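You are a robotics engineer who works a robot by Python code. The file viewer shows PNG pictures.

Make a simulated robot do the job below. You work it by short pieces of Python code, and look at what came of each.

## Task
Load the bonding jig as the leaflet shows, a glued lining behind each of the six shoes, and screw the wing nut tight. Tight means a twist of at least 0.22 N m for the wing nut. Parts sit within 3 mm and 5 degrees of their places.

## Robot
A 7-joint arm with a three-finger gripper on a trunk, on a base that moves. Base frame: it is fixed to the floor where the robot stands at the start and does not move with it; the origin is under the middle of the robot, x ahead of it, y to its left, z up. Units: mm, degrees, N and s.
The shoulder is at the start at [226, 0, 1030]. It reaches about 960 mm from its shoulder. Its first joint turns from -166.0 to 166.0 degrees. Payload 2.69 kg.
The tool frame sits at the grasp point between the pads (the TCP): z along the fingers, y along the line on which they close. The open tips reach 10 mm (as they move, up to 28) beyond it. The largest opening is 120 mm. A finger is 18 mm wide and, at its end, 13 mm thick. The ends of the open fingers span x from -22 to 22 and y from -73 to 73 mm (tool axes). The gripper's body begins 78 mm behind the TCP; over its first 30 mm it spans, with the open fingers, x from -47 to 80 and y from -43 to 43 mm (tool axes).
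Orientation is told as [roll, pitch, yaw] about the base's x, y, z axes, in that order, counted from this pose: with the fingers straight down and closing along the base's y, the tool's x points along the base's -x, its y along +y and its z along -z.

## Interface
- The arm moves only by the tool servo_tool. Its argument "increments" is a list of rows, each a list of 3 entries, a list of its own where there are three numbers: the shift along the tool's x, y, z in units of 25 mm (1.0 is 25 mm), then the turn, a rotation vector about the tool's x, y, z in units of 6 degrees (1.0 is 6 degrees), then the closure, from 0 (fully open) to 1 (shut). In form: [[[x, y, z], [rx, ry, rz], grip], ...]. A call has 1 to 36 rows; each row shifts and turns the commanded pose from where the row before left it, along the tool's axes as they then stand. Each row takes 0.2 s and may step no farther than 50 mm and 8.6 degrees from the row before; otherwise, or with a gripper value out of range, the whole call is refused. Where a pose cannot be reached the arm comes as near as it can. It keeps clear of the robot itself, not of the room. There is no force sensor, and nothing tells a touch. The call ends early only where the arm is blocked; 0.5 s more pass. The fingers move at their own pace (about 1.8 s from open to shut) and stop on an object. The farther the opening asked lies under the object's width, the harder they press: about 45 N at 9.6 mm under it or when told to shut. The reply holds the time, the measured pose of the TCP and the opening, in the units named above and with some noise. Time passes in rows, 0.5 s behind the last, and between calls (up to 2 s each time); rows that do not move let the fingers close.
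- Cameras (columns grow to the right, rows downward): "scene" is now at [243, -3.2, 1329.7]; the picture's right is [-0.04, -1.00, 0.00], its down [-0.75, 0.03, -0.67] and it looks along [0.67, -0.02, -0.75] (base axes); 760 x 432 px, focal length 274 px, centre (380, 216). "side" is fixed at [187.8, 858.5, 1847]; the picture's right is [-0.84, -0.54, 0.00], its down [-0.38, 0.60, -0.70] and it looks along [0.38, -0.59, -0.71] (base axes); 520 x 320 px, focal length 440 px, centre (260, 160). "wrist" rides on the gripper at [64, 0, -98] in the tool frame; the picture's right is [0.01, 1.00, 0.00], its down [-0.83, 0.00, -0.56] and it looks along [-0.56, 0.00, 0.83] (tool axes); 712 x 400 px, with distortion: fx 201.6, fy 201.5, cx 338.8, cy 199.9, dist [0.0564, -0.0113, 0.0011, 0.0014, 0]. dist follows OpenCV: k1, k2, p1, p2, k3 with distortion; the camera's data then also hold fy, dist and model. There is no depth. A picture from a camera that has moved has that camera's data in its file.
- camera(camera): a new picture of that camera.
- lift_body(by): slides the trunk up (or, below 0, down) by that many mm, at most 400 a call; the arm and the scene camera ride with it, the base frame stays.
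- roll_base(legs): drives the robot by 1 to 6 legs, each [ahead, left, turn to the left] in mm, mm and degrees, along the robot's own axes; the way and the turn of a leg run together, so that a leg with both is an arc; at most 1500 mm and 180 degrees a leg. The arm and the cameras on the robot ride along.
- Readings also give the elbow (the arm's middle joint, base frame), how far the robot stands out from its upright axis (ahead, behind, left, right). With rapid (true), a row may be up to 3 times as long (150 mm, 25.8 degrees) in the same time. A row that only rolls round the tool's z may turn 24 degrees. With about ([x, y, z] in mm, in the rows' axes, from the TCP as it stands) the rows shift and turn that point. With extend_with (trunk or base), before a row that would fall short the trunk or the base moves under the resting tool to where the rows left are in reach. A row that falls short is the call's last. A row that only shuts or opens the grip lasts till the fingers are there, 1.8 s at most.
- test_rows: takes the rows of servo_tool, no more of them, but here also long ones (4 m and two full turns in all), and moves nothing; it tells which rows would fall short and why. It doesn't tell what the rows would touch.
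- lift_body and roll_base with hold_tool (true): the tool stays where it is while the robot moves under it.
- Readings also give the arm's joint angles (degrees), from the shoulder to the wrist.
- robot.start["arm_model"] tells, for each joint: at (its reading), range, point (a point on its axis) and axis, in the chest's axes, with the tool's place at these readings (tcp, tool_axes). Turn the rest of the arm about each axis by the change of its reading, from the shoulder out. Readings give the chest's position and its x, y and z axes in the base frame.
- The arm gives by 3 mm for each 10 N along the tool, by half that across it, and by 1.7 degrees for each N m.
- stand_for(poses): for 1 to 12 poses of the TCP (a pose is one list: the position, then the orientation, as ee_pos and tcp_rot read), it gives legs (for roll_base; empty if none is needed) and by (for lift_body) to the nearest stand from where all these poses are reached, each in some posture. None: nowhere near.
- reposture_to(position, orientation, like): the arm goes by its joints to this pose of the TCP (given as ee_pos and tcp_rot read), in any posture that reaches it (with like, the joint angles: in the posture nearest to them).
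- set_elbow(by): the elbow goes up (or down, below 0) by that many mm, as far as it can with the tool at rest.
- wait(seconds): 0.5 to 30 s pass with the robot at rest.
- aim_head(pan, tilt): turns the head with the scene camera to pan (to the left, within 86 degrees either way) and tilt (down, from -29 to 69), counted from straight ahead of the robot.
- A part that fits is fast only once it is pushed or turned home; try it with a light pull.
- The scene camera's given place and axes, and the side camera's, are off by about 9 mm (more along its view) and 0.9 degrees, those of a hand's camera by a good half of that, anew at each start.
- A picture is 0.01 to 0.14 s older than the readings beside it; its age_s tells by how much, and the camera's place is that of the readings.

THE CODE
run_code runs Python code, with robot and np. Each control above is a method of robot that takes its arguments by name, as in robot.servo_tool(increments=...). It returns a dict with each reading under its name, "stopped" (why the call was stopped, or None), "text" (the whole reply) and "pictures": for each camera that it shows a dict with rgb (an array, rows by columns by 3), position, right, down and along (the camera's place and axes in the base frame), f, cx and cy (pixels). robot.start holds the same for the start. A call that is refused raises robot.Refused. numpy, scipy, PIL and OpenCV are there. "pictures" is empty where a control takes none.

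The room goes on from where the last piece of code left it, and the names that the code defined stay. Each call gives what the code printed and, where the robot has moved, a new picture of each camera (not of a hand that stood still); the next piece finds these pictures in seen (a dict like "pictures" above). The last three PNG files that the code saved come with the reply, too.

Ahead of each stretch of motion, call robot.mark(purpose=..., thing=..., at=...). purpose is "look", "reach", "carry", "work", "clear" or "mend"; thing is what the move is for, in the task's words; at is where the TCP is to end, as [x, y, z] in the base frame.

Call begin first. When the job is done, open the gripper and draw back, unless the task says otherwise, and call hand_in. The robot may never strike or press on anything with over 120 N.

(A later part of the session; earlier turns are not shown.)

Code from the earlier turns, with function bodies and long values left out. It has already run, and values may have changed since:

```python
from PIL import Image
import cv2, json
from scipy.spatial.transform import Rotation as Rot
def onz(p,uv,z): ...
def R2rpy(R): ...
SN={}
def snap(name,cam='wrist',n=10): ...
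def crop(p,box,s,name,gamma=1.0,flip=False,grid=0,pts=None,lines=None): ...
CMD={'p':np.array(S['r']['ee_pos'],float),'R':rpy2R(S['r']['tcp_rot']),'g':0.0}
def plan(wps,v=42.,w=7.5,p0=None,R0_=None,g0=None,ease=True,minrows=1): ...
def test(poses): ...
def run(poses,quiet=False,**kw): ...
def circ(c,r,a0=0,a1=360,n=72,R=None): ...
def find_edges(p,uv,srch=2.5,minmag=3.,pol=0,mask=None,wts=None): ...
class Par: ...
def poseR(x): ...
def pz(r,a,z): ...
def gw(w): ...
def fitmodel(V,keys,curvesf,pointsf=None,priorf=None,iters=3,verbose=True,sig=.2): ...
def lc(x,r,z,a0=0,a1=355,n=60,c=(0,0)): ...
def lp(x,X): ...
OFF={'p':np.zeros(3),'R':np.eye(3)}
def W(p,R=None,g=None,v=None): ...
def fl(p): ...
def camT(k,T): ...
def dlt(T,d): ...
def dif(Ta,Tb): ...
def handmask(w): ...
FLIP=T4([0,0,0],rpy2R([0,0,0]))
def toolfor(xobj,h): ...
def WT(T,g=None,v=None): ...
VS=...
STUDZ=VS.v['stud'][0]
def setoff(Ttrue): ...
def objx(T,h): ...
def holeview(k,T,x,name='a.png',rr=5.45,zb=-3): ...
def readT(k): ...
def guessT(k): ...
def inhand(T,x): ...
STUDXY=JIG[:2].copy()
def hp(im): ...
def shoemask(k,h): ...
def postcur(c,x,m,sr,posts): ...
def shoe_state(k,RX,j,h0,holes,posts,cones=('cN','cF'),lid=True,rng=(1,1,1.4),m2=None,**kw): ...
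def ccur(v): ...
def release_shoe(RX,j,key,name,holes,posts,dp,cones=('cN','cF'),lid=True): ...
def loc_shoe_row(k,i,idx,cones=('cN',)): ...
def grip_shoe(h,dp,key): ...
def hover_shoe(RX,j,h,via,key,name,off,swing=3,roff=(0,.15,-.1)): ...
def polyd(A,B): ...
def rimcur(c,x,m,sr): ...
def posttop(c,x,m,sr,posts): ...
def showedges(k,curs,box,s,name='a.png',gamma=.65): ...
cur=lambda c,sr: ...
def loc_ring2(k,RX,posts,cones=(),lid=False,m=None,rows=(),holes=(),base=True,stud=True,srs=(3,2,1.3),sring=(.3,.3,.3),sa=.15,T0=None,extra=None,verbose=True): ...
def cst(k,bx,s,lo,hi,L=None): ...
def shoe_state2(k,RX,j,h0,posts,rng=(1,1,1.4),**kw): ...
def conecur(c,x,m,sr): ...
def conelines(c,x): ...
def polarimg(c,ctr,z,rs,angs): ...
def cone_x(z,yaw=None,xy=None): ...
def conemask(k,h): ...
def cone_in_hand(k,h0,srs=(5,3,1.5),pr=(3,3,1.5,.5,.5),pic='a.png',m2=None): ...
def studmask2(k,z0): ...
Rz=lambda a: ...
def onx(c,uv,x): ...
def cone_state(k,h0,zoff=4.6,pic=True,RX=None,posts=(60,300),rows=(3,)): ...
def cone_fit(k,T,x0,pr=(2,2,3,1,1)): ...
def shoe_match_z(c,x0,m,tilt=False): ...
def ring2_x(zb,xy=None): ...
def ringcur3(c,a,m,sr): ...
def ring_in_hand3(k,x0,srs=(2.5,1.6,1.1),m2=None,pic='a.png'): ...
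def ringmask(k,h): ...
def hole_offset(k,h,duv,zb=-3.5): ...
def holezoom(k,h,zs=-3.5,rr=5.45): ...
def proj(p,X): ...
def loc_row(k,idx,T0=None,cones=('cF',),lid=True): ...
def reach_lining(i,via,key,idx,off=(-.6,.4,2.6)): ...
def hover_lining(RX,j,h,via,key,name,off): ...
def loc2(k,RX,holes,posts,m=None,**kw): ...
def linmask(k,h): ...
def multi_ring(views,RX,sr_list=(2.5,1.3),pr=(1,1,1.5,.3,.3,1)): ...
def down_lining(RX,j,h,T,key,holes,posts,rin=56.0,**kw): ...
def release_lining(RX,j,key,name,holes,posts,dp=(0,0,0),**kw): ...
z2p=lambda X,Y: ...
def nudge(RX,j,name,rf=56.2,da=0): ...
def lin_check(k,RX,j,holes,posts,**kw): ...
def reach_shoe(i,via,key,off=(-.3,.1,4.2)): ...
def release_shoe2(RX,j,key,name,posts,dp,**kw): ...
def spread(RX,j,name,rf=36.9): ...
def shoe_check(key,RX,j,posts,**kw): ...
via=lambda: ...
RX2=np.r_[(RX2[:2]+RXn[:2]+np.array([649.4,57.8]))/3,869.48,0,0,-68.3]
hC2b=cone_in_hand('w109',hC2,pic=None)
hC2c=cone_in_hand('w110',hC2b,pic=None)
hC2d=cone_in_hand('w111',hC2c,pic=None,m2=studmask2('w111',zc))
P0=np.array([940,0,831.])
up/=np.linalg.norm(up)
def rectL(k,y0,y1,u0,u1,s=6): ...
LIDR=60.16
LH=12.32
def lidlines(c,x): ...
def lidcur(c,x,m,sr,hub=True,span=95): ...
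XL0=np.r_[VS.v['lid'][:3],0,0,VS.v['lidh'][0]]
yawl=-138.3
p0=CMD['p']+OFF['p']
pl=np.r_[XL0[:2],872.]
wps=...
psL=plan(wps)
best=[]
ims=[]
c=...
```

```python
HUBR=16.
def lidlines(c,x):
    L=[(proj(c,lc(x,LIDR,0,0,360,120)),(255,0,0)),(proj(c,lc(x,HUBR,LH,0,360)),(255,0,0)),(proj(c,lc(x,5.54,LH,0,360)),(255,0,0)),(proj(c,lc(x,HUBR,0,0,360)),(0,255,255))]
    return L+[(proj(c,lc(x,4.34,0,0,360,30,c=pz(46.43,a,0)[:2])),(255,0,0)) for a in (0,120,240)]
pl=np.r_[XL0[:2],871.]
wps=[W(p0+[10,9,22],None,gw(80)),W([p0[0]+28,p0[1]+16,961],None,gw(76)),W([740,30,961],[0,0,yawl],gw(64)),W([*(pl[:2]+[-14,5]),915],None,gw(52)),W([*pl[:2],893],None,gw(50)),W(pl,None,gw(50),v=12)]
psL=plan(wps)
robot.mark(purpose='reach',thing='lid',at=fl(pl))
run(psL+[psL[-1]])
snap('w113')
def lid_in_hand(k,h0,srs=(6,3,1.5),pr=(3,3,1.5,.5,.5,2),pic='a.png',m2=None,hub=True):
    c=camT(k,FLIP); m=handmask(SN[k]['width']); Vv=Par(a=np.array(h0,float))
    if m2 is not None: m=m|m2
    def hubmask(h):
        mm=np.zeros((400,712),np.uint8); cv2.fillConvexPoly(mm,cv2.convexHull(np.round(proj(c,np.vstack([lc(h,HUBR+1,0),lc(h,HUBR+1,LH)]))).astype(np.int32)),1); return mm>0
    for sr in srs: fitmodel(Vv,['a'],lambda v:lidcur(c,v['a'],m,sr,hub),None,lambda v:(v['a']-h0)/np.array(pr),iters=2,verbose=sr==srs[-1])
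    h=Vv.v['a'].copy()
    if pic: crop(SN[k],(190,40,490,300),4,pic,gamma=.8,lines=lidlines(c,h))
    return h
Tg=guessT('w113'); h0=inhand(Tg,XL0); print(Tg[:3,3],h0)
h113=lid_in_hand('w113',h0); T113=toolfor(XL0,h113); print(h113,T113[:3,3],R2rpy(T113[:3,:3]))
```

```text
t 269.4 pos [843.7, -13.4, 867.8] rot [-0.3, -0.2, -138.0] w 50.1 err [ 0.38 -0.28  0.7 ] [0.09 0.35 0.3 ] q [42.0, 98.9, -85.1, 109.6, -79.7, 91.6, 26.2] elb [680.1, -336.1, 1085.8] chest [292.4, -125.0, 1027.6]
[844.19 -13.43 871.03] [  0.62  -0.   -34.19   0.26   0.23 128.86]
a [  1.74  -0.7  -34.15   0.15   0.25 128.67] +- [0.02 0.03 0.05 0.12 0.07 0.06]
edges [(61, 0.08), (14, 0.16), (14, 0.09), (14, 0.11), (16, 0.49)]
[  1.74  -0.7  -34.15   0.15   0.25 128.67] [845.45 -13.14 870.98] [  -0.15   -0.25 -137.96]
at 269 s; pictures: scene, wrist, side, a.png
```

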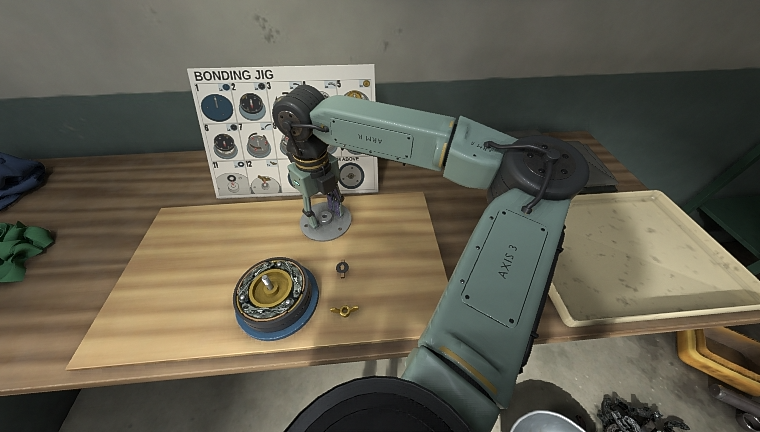

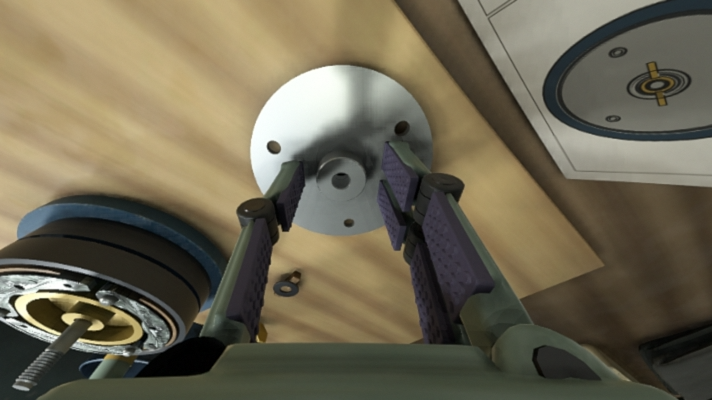

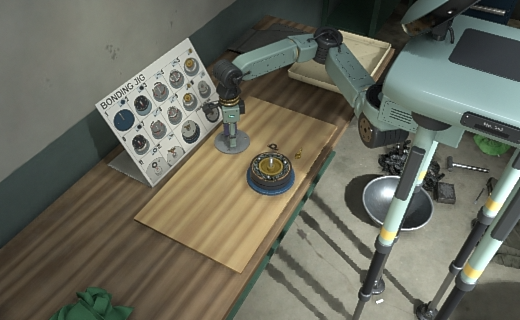

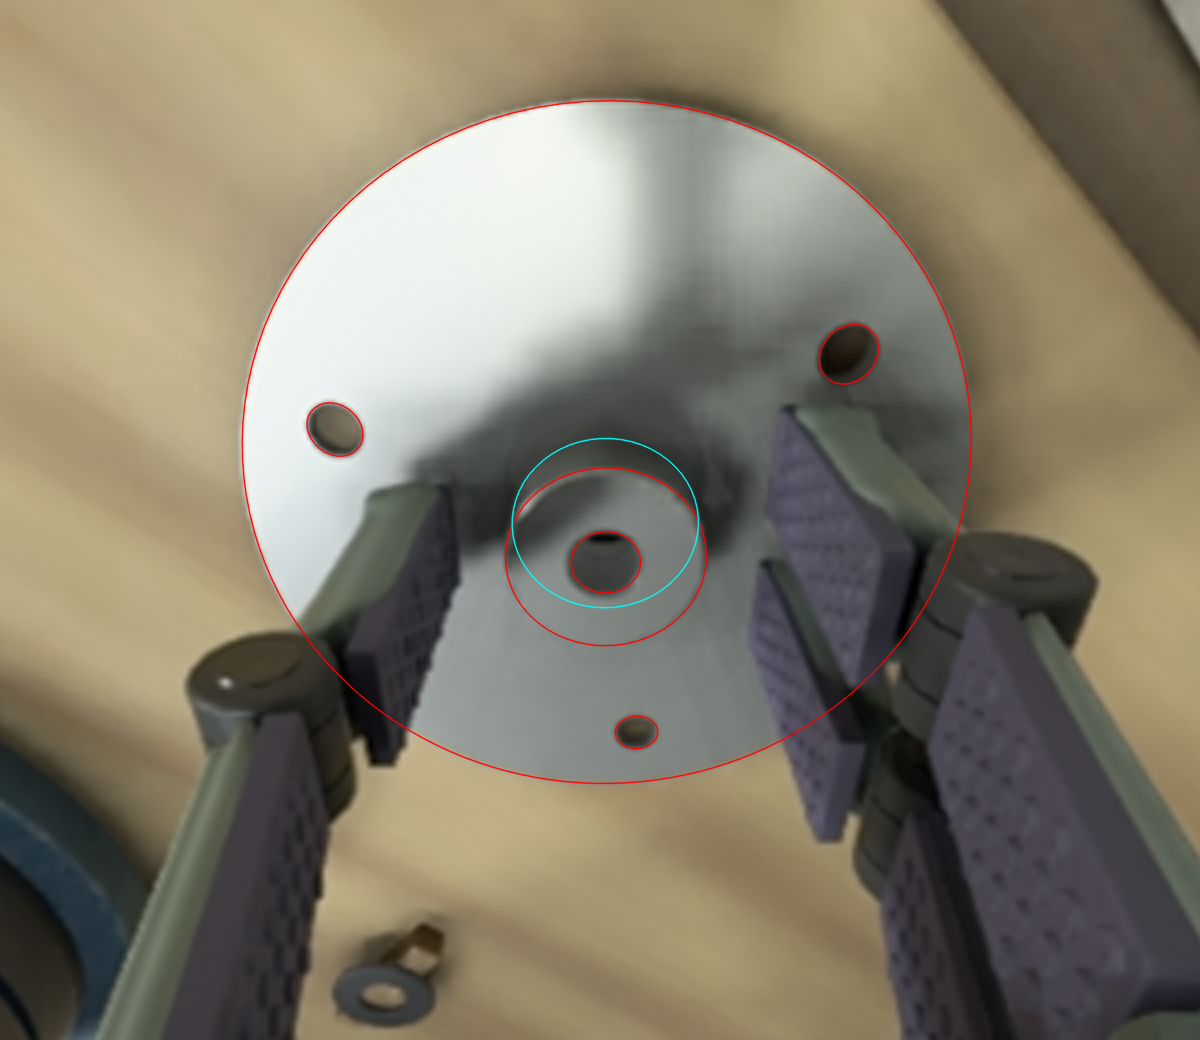

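```python
dp=T113[:3,:3]@FLIP[:3,:3].T@np.r_[h113[:2],0]+[0,0,-2.0]; print(dp)
p=CMD['p']+dp; R=CMD['R'].copy()
robot.mark(purpose='reach',thing='lid',at=fl(p))
run([(p,R,gw(43)),(p,R,gw(36))]+[(p,R,gw(20))]*3)
snap('w114')
hL=lid_in_hand('w114',np.r_[0,0,-32.2,h113[3:]]); print(hL)
```

```text
[-1.77 -0.64 -1.99]
t 271.1 pos [841.4, -14.2, 865.1] rot [-0.2, -0.1, -137.9] w 30.8 err [-0.15 -0.44 -0.01] [0.08 0.21 0.4 ] q [42.3, 98.8, -85.2, 110.2, -79.9, 91.4, 26.4] elb [678.3, -336.8, 1087.8] chest [292.4, -125.0, 1027.6]
a [  0.12   0.53 -31.69   0.24   0.14 127.13] +- [0.02 0.03 0.05 0.1  0.08 0.06]
edges [(60, 0.09), (14, 0.22), (14, 0.13), (14, 0.08), (16, 0.32)]
[  0.12   0.53 -31.69   0.24   0.14 127.13]
at 271 s; pictures: scene, wrist, side, a.png
```

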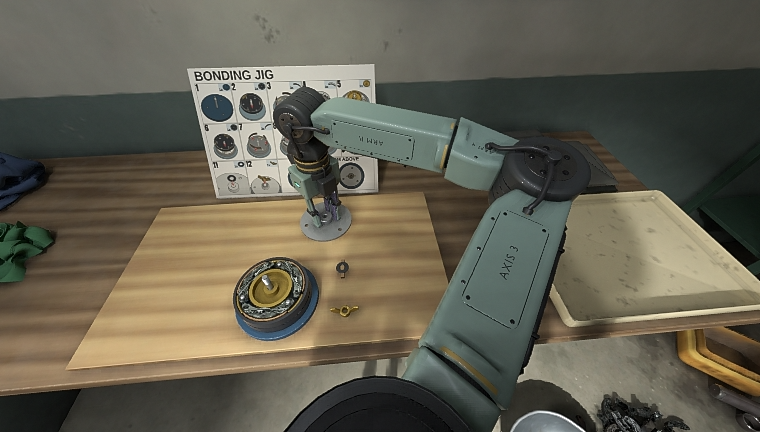

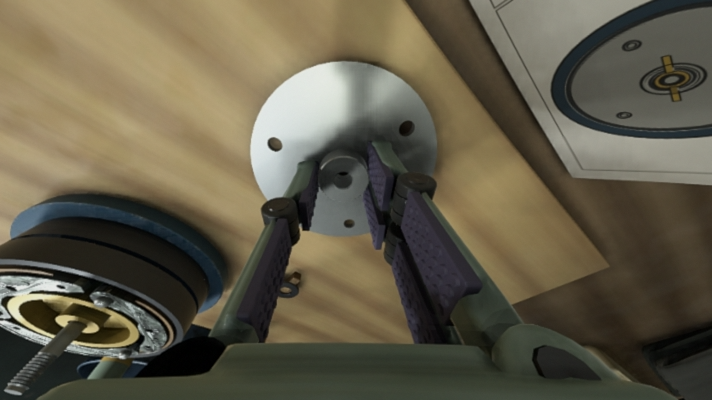

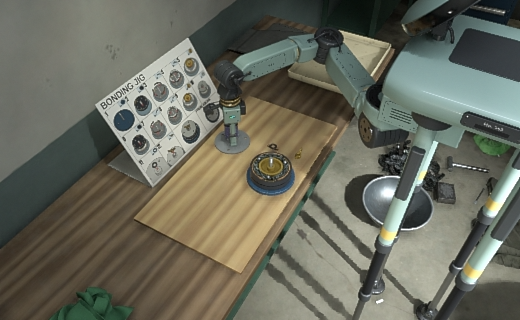

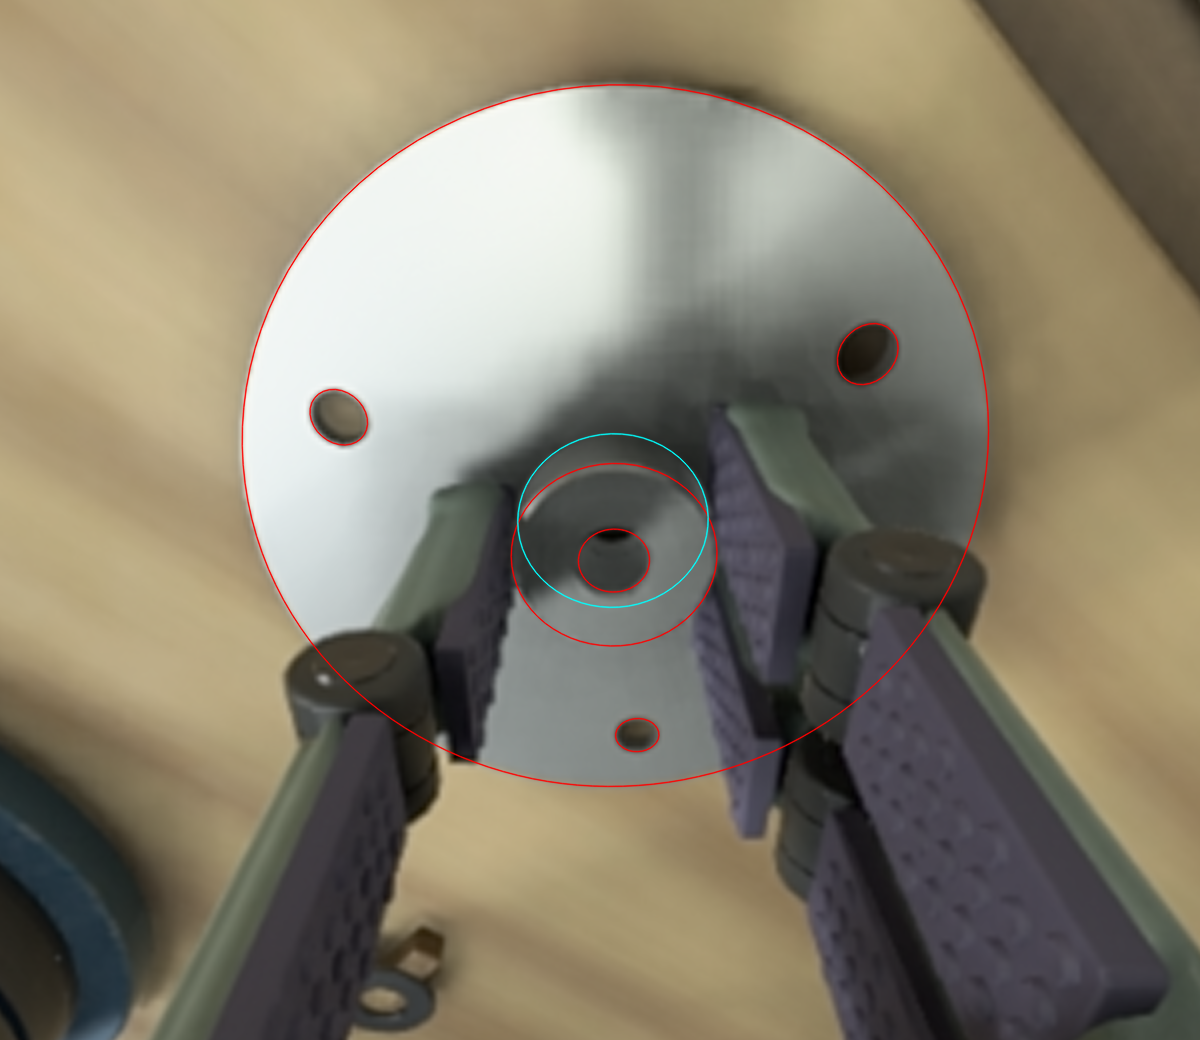

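```python
LT=4.2; AL=RX2[5]+60
def lid_x(z,xy=None,a=None): return np.r_[STUDXY if xy is None else xy,z,0,0,AL if a is None else a]
OFF['p']=np.array([-.6,.2,4.3]); OFF['R']=Rot.from_rotvec(np.radians([0,0.1,0.25])).as_matrix()
Th=toolfor(lid_x(STUDZ+LT+3),hL); print(Th[:3,3],R2rpy(Th[:3,:3]))
p0=CMD['p']+OFF['p']
wps=[W(p0+[0,0,22]),W([p0[0]-32,p0[1]+12,942]),W([752,20,971],Th[:3,:3]),W([*Th[:2,3]+[9,-3],969]),WT(Th,v=11)]
ps=plan(wps,v=38); test(ps)
robot.mark(purpose='carry',thing='lid',at=fl(Th[:3,3]))
run(ps+[ps[-1]]*2)
snap('w115')
hL2=lid_in_hand('w115',hL,srs=(3,1.5)); print(hL2)
```

```text
[649.14  57.95 960.09] [  -0.24   -0.14 -135.43]
10 rows: every row is in reach
t 273.6 pos [651.8, 56.3, 957.2] rot [-0.3, 0.0, -135.7] w 30.5 err [ 2.06 -1.45  1.41] [ 0.14  0.04 -0.02] q [38.3, 110.1, -68.2, 132.4, -60.4, 91.3, 54.2] elb [672.4, -305.2, 1167.4] chest [291.7, -123.7, 1029.1]
a [  1.09   0.85 -31.83   0.05   0.31 123.42] +- [0.02 0.03 0.05 0.12 0.08 0.06]
edges [(58, 0.09), (14, 0.16), (14, 0.16), (14, 0.17), (15, 0.77)]
[  1.09   0.85 -31.83   0.05   0.31 123.42]
at 274 s; pictures: scene, wrist, side, a.png
```

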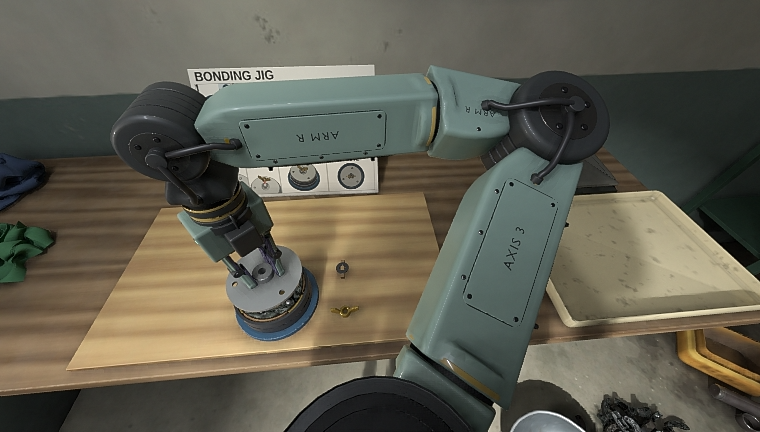

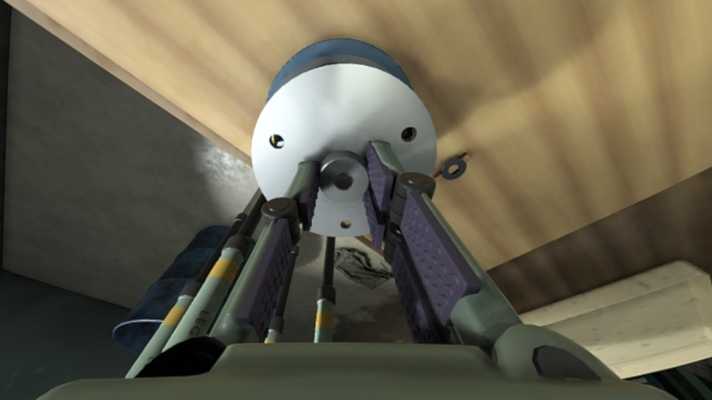

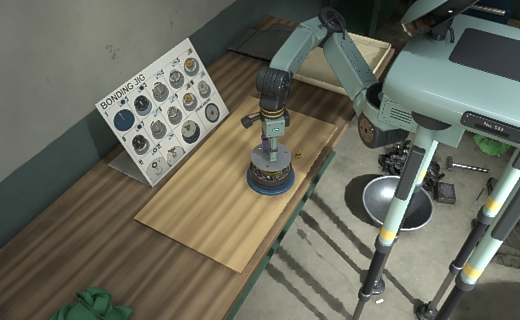

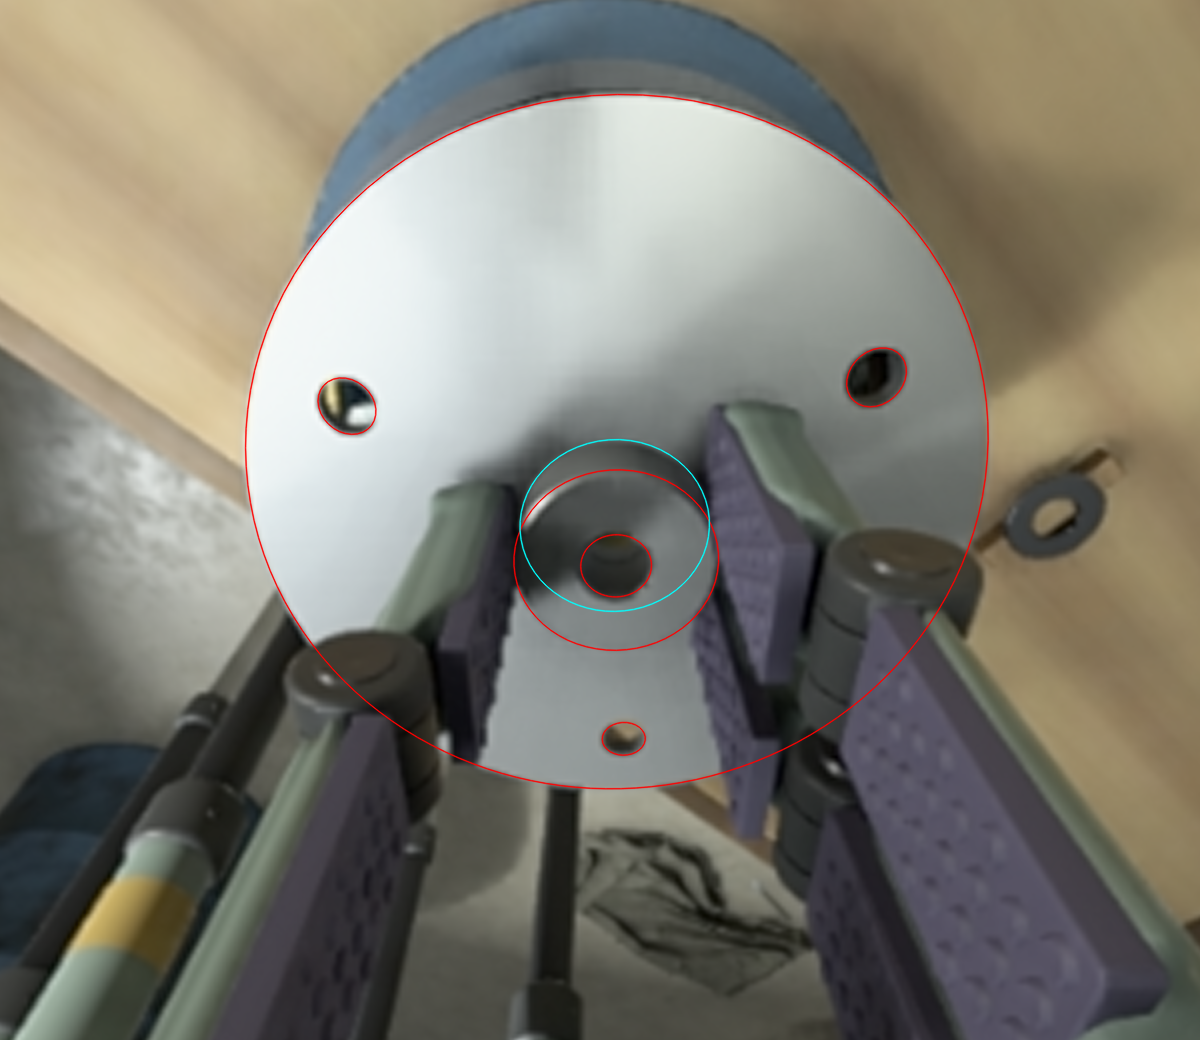

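```python
def views(P,r,maxm=.05,need=True):
    best=[]
    for k in SN:
        if not k.startswith('w') or (need and 'T' not in SN[k]): continue
        try: c=camT(k,SN[k].get('T',readT(k)))
        except Exception: continue
        X=circ(P,r); uv=proj(c,X); m=handmask(SN[k]['width'])
        if (uv[:,0]>5).all() and (uv[:,0]<705).all() and (uv[:,1]>5).all() and (uv[:,1]<330).all() and ((X[0]-c['position'])@c['along'])>0 and m[uv[:,1].astype(int),uv[:,0].astype(int)].mean()<maxm:
            best.append((round(cv2.contourArea(uv.astype(np.float32))),k))
    best.sort(reverse=True); return best
bw=views([709,-59,843],13); print(bw)
def sheet(keys,P,half=(30,24),s=7,linesf=None,cols=4,name='a.png',gamma=.8):
    ims=[]
    for k in keys:
        c=camT(k,SN[k].get('T',readT(k))); u=proj(c,P)[0].astype(int)
        o=crop(SN[k],(u[0]-half[0],u[1]-half[1],u[0]+half[0],u[1]+half[1]),s,name,gamma=gamma,lines=linesf(c) if linesf else None); cv2.putText(o,k,(5,18),0,.6,(255,255,0),2); ims.append(o)
    while len(ims)%cols: ims.append(ims[0]*0)
    Image.fromarray(np.vstack([np.hstack(ims[i:i+cols]) for i in range(0,len(ims),cols)])).save(name)
sheet([k for _,k in bw[::max(1,len(bw)//12)]][:12],[709,-59,843],linesf=lambda c:[(proj(c,circ([709,-59,843],12)),(255,0,0))])
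```

```text
[(1092, 'w71'), (1049, 'w72'), (1030, 'w26'), (1027, 'w25'), (1013, 'w27'), (1001, 'w70'), (992, 'w47'), (983, 'w46'), (949, 'w24'), (877, 'w45'), (775, 'w44'), (757, 'w106'), (752, 'w105'), (730, 'w81'), (730, 'w80'), (729, 'w104'), (704, 'w68'), (689, 'w103'), (675, 'w79'), (643, 'w67'), (590, 'w66'), (333, 'w32'), (326, 'w33'), (320, 'w77'), (306, 'w76'), (302, 'w75'), (285, 'w74')]
at 274 s; pictures: a.png
```

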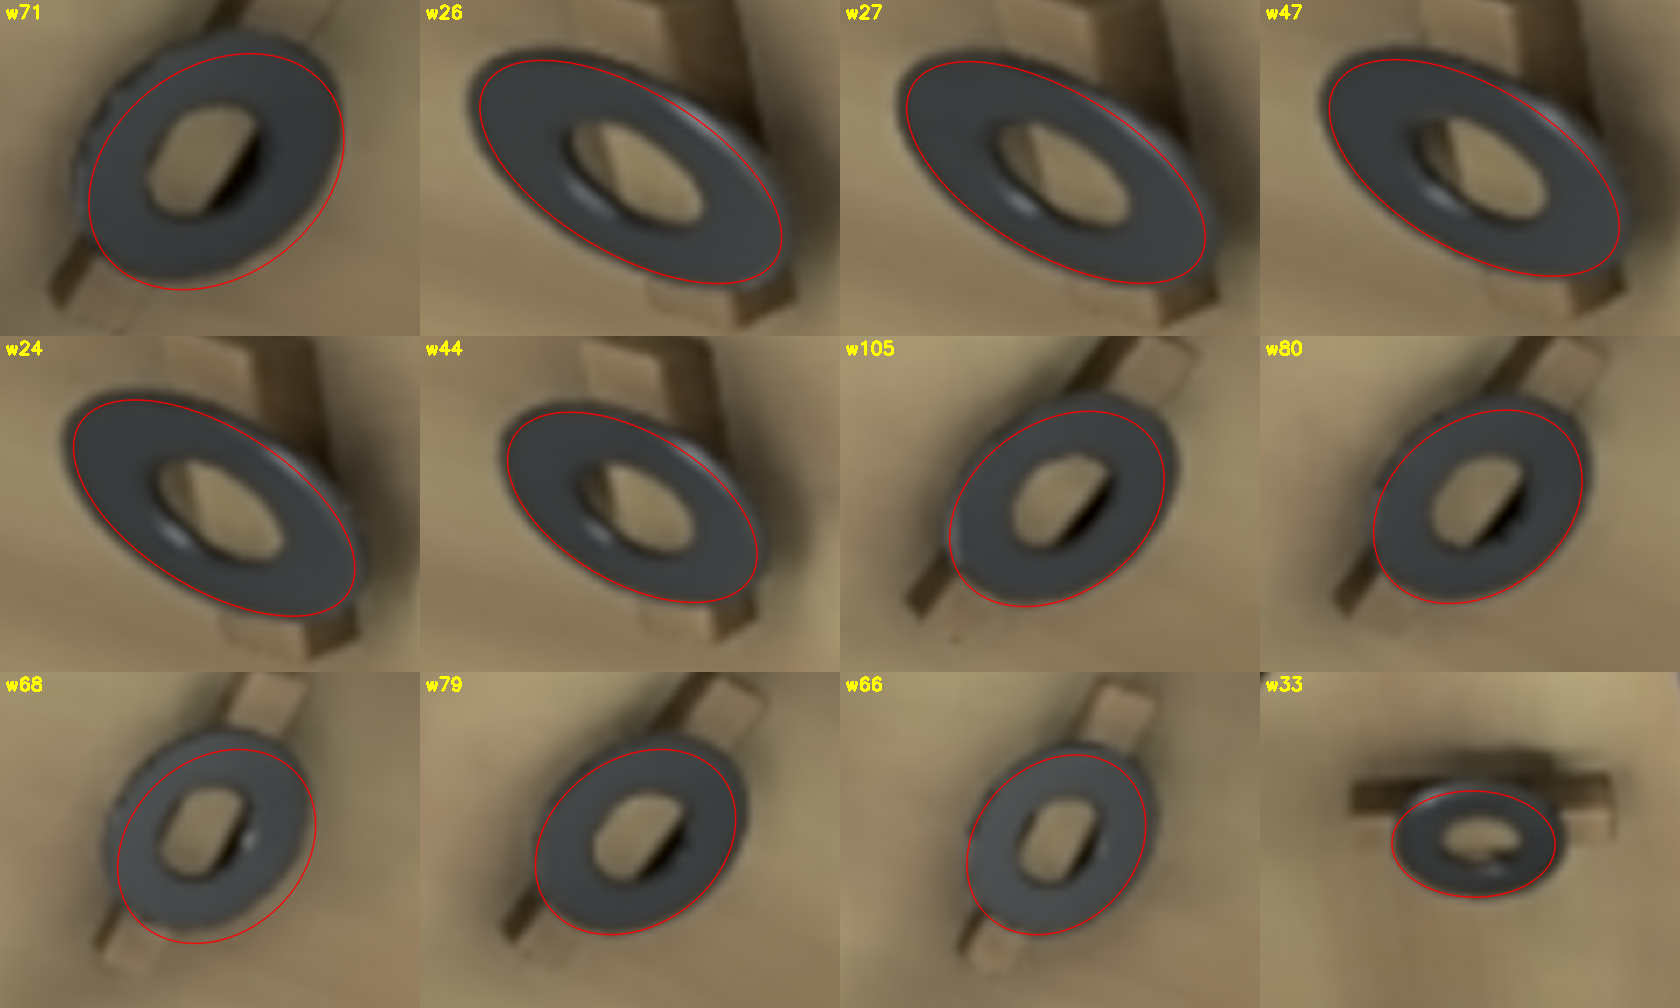

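```python
def washcur(c,x,dims,m,sr):
    R_,t,r_=dims; cp=poseR(x).T@(c['position']-x[:3]); a=np.degrees(np.arctan2(-cp[1],-cp[0])); kw=dict(mask=m,srch=sr); k2=dict(mask=m,srch=min(sr,1.8))
    return [(c,lc(x,R_,0,a-75,a+75,20),kw),(c,lc(x,R_,-t,a+110,a+250,18),kw),(c,lc(x,r_,0,a+125,a+235,8),k2),(c,lc(x,r_,-t,a-50,a+50,8),k2)]
def washlines(c,x,dims): return [(proj(c,lc(x,r,z,0,360)),col) for r,z,col in ((dims[0],0,(255,0,0)),(dims[2],0,(255,0,0)),(dims[0],-dims[1],(0,255,255)),(dims[2],-dims[1],(0,255,255)))]
keys=['w26','w24','w47','w44','w105','w104','w103','w80','w79','w66','w33','w77','w74']
cs={k:camT(k,SN[k]['T']) for k in keys}; ms={k:handmask(SN[k]['width']) for k in keys}
Vw=Par(c=np.array([709,-59,843.]),d=np.array([12.7,2.,5.5]))
for sr in (3,2,1.3):
    fitmodel(Vw,['c','d'],lambda v:sum([washcur(cs[k],np.r_[v['c'],0,0,0],v['d'],ms[k],sr) for k in keys],[]),iters=2,verbose=sr<1.5)
XW=np.r_[Vw.v['c'],0,0,0]; WD=Vw.v['d'].copy()
sheet(keys[:12],XW[:3],linesf=lambda c:washlines(c,XW,WD))
```

```text
c [709.9  -59.67 841.9 ] +- [0.02 0.04 0.05]
d [12.93  1.06  5.5 ] +- [0.03 0.1  0.05]
edges [(20, 0.66), (12, 0.2), (8, 0.62), (7, 0.2), (20, 0.49), (14, 0.59), (8, 0.32), (7, 0.27), (20, 0.32), (15, 0.7), (8, 0.15), (8, 0.19), (20, 0.2), (17, 0.51), (8, 0.15), (7, 0.19), (20, 0.23), (15, 0.49), (8, 0.26), (3, 1.22), (20, 0.49), (14, 0.64), (8, 0.33), (4, 0.39), (20, 0.51), (16, 0.65), (8, 0.34), (4, 0.33), (20, 0.31), (18, 0.58), (8, 0.12), (2, 0.78), (20, 0.09), (15, 0.19), (8, 0.11), (4, 1.08), (20, 0.16), (18, 0.17), (8, 0.35), (3, 0.55), (20, 0.1), (18, 0.55), (8, 0.15), (6, 0.42), (20, 0.21), (14, 0.24), (8, 0.21), (8, 0.38), (20, 0.11), (17, 0.18), (8, 0.18), (7, 1.13)]
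at 274 s; pictures: a.png
```

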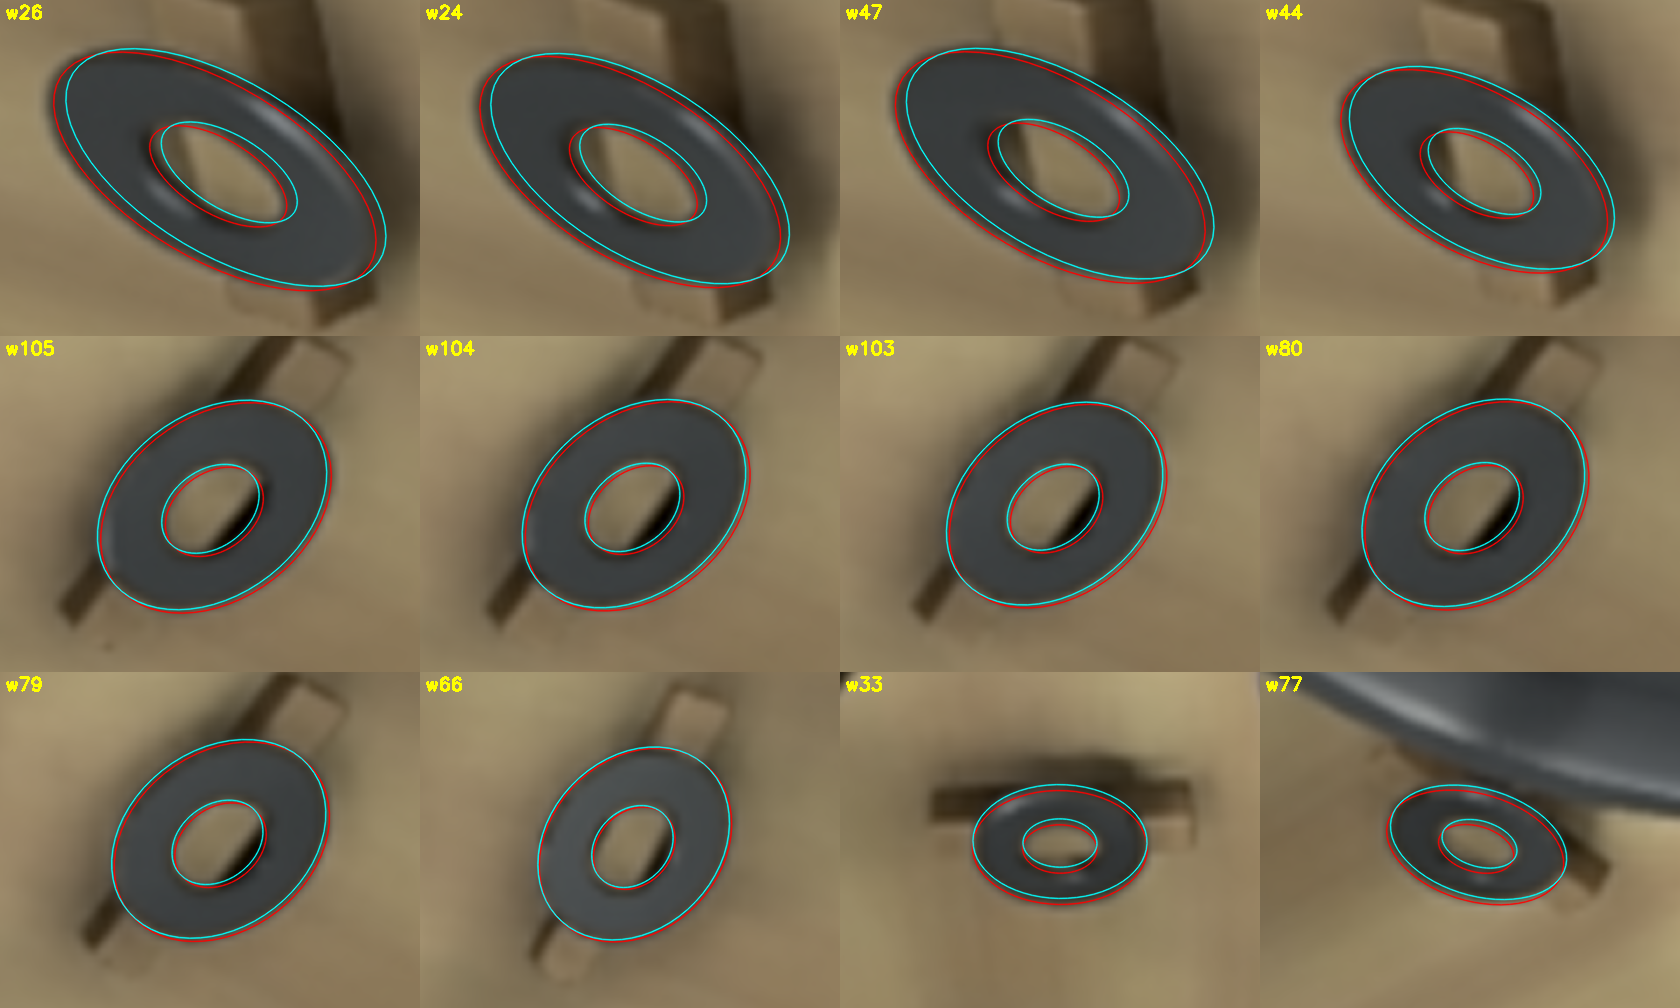

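```python
def lidmask(k,h):
    m=np.zeros((400,712),np.uint8); c=camT(k,FLIP)
    cv2.fillConvexPoly(m,cv2.convexHull(np.round(proj(c,np.vstack([lc(h,LIDR+.8,0),lc(h,LIDR+.8,-LT)]))).astype(np.int32)),1); return cv2.dilate(m,np.ones((3,3),np.uint8))>0
def refcurves(kr,specs,mr):
    c=camT(kr,SN[kr]['T']); out=[]
    for X,sr in specs:
        e,n,ok=find_edges(c,proj(c,X),srch=sr,mask=mr); Y=onz(c,e,X[0,2]); d=Y-X
        # smooth the offsets along the curve
        t=np.linspace(-1,1,len(X)); 
        if ok.sum()<6: continue
        D=np.stack([np.polyval(np.polyfit(t[ok],d[ok,i],2),t) for i in range(3)],1); i0,i1=np.where(ok)[0][[0,-1]]
        out.append((X+D)[i0:i1+1]); print(ok.sum(),np.abs(D[ok]).max(0),np.std(d[ok]-D[ok],axis=0))
    return out
c9=camT('w109',SN['w109']['T']); m9=handmask(72)|conemask('w109',hC2b)
print(onz(c9,[[20,14],[120,77],[240,152],[560,222],[700,165]],832.6))
crop(SN['w109'],(0,0,712,400),2,'a.png',gamma=.7,grid=20,lines=washlines(c9,XW,WD))
c=camT('w115',guessT('w115'))
crop(SN['w115'],(0,0,712,400),2,'b.png',gamma=.7,grid=20,lines=washlines(c,XW,WD)+[(proj(c,circ(VS.v['base'][:3],74.9)),(0,255,0))])
```

```text
[[ 545.54  301.21  832.6 ]
 [ 549.67  234.75  832.6 ]
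 [ 556.65  126.21  832.6 ]
 [ 754.86 -239.21  832.6 ]
 [ 882.35 -257.49  832.6 ]]
at 274 s; pictures: a.png, b.png
```

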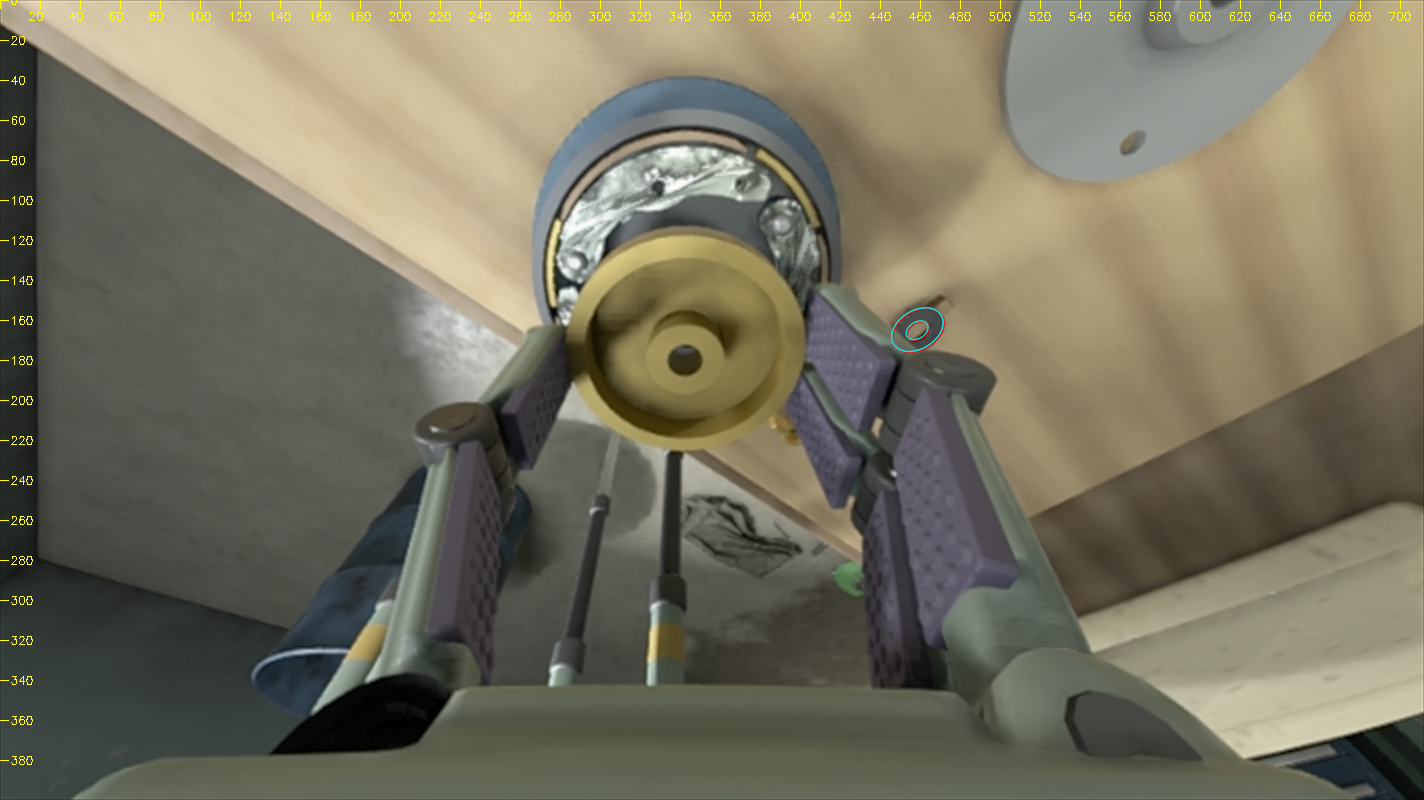

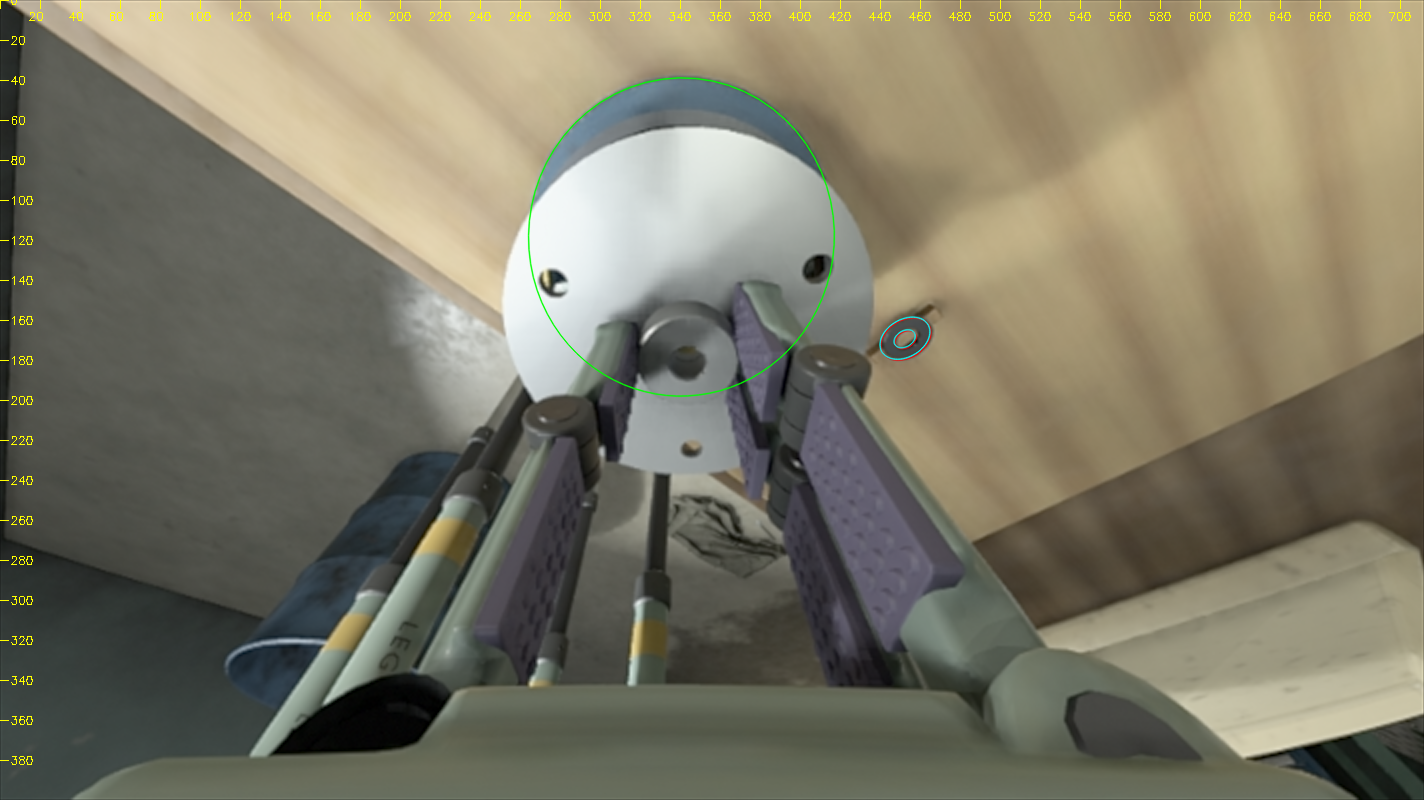

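```python
def seg(c,a,b,z,n=40): return onz(c,np.linspace(a,b,n),z)
specs=[(circ(VS.v['base'][:3],74.9,42-62,42+62,40),2),(seg(c9,(30,29),(195,133),831),3),(seg(c9,(530,253),(700,167),832.6),3),(seg(c9,(19,40),(19,270),3),3),(seg(c9,(25,280),(135,312),3),3),(seg(c9,(550,306),(690,253),860),3),
       (lc(XW,WD[0],0,-100,0,12),1.5)]
REF=refcurves('w109',specs,m9)
def loc_ref(k,m,REF=REF,T0=None,sp=1.2,sa=.25,extra=None,show=True,base=False):
    T0=guessT(k) if T0 is None else T0; Vv=Par(d=np.zeros(6)); mm=m|handmask(SN[k]['width'])
    def cur(v,sr):
        c=camT(k,dlt(T0,v['d'])); return [(c,X,dict(mask=mm,srch=sr)) for X in REF]+(extra(c,mm,sr) if extra else [])
    for sr in (3,2,1.3): fitmodel(Vv,['d'],lambda v:cur(v,sr),None,lambda v:v['d']/np.array([sp]*3+[sa]*3),iters=2,verbose=sr<1.5)
    T=dlt(T0,Vv.v['d']); SN[k]['T']=T; SN[k]['cur']=cur(Vv.v,1.3)
    if show: showedges(k,SN[k]['cur'],(0,0,712,400),2)
    return T
for k,h in (('w110',hC2c),('w111',hC2d),('w112',None)):
    Told=SN[k]['T'].copy(); T=loc_ref(k,conemask(k,h) if h is not None else np.zeros((400,712),bool),show=False); print(k,dif(T,Told)); SN[k]['T']=Told
T=loc_ref('w115',lidmask('w115',hL2),extra=lambda c,mm,sr:washcur(c,XW,WD,mm,sr)[:2]); x=objx(T,hL2); print(x,lp(x,[0,0,-LT]),STUDXY,AL,T[:3,3]-CMD['p'])
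```

```text
40 [0.1  0.09 0.  ] [0.07 0.07 0.  ]
40 [1.28 0.33 0.  ] [0.04 0.01 0.  ]
35 [0.28 3.7  0.  ] [0.04 0.16 0.  ]
40 [3.08 3.42 0.  ] [0.59 0.65 0.  ]
40 [12.28  1.52  0.  ] [1.98 0.15 0.  ]
32 [0.22 1.73 0.  ] [0.03 0.41 0.  ]
7 [0.08 0.23 0.  ] [0.06 0.07 0.  ]
d [ 0.12  0.35 -0.23 -0.    0.08 -0.  ] +- [0.03 0.04 0.03 0.01 0.01 0.01]
edges [(40, 0.08), (40, 0.04), (34, 0.1), (40, 0.08), (40, 0.08), (25, 1.4), (7, 0.11)]
w110 [ 0.09 -0.04  0.35  0.06  0.11  0.07]
d [-0.31 -0.29  1.21  0.14 -0.07  0.13] +- [0.03 0.04 0.04 0.01 0.01 0.01]
edges [(40, 0.11), (30, 0.1), (25, 0.05), (37, 0.4), (40, 0.11), (2, 0.4), (0, None)]
w111 [-0.08 -0.34  1.24  0.21  0.1   0.2 ]
d [ 0.28 -0.07  0.38  0.16 -0.03  0.1 ] +- [0.03 0.04 0.04 0.01 0.01 0.01]
edges [(40, 0.12), (30, 0.19), (25, 0.05), (37, 0.46), (40, 0.12), (2, 0.05), (0, None)]
w112 [-0.28 -0.49  1.33  0.32 -0.02  0.17]
d [-0.32  0.18 -1.01 -0.13  0.08 -0.15] +- [0.03 0.04 0.03 0.01 0.01 0.01]
edges [(35, 0.07), (40, 0.02), (35, 0.09), (35, 0.1), (40, 0.09), (32, 0.13), (7, 0.1), (15, 0.06), (7, 0.64)]
[650.23  56.   927.39   0.18   0.19 -12.39] [650.22  56.01 923.19] [649.28  57.52] -8.299999999999997 [ 0.92 -0.39  3.42]
at 274 s; pictures: a.png
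```

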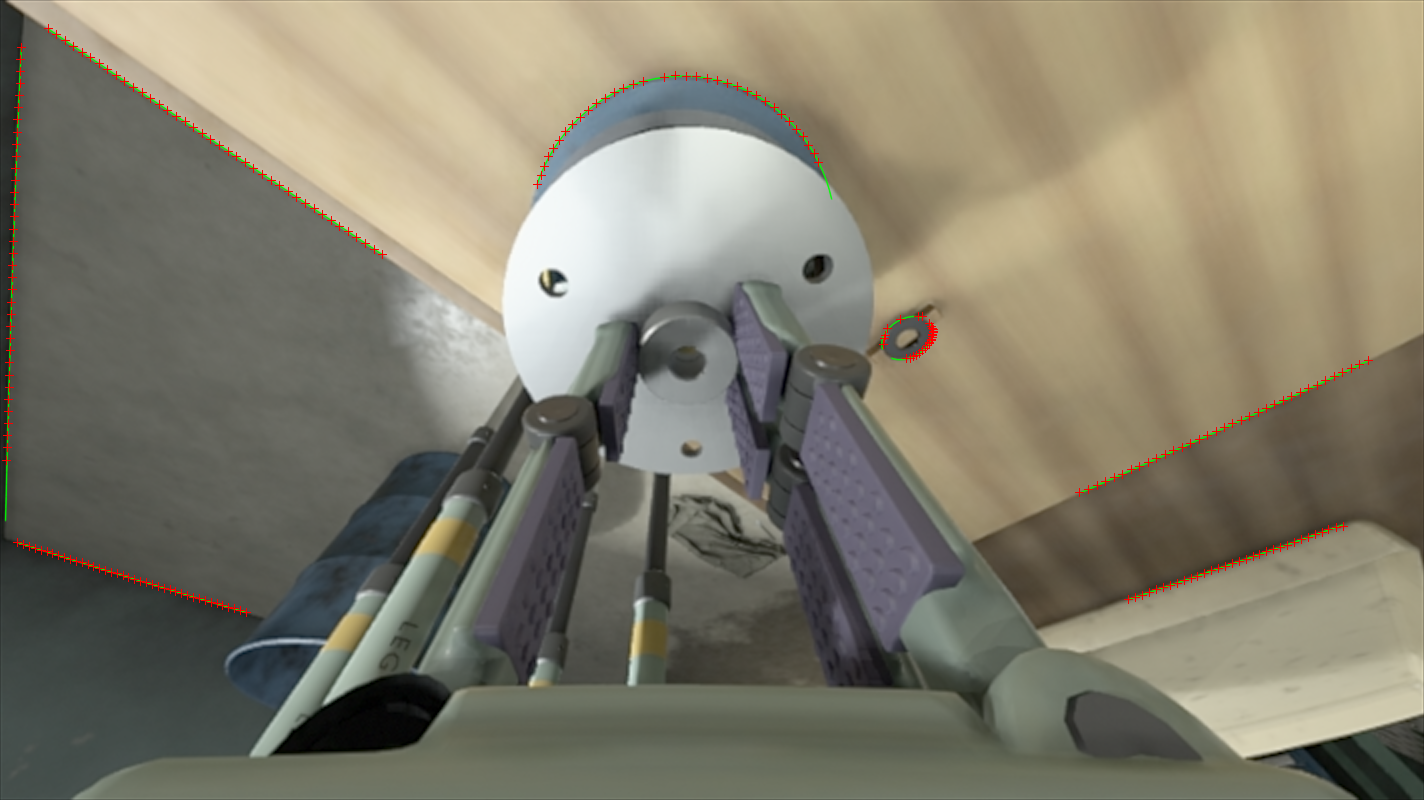

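```python
setoff(T)
Ta=toolfor(lid_x(STUDZ+LT+1.6),hL2); Tb=toolfor(lid_x(STUDZ+LT-8),hL2)
robot.mark(purpose='carry',thing='lid',at=fl(Tb[:3,3]))
pa=plan([WT(Ta)],minrows=2,ease=False); pb=plan([WT(Tb,v=4)],p0=pa[-1][0],R0_=pa[-1][1])
run(pa+pb+[pb[-1]])
snap('w116')
hL3=lid_in_hand('w116',hL2,srs=(3,1.5),pic=None,hub=False); print(hL3)
T=loc_ref('w116',lidmask('w116',hL3),REF=REF[:5]+REF[6:],extra=lambda c,mm,sr:washcur(c,XW,WD,mm,sr)[:2],show=False); x=objx(T,hL3); print(x,lp(x,[0,0,-LT]),STUDXY,AL,T[:3,3]-CMD['p'])
xh=x.copy(); xh[:3]=lp(x,[0,0,LH]); holeview('w116',T,xh,rr=5.54,zb=-LH-LT)
```

```text
t 275.3 pos [648.4, 57.0, 945.7] rot [-0.4, -0.2, -131.6] w 30.5 err [-0.18 -2.4  -0.09] [ 0.25  0.46 -0.01] q [37.5, 109.0, -69.4, 133.2, -62.0, 90.9, 51.2] elb [678.2, -299.3, 1157.7] chest [291.6, -123.7, 1029.1]
a [  1.1    0.88 -31.8   -0.16   0.42 123.34] +- [0.02 0.04 0.05 0.13 0.08 0.06]
edges [(56, 0.08), (14, 0.13), (14, 0.13), (14, 0.14)]
[  1.1    0.88 -31.8   -0.16   0.42 123.34]
d [-0.38  0.94  0.49 -0.01  0.06 -0.03] +- [0.03 0.07 0.09 0.03 0.01 0.03]
edges [(37, 0.11), (33, 0.02), (35, 0.07), (0, None), (30, 0.04), (7, 0.06), (14, 0.1), (4, 0.24)]
[648.76  57.8  917.72   0.41   0.37  -8.38] [648.73  57.83 913.52] [649.28  57.52] -8.299999999999997 [ 0.55 -0.19  3.73]
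at 275 s; pictures: scene, wrist, side, a.png
```

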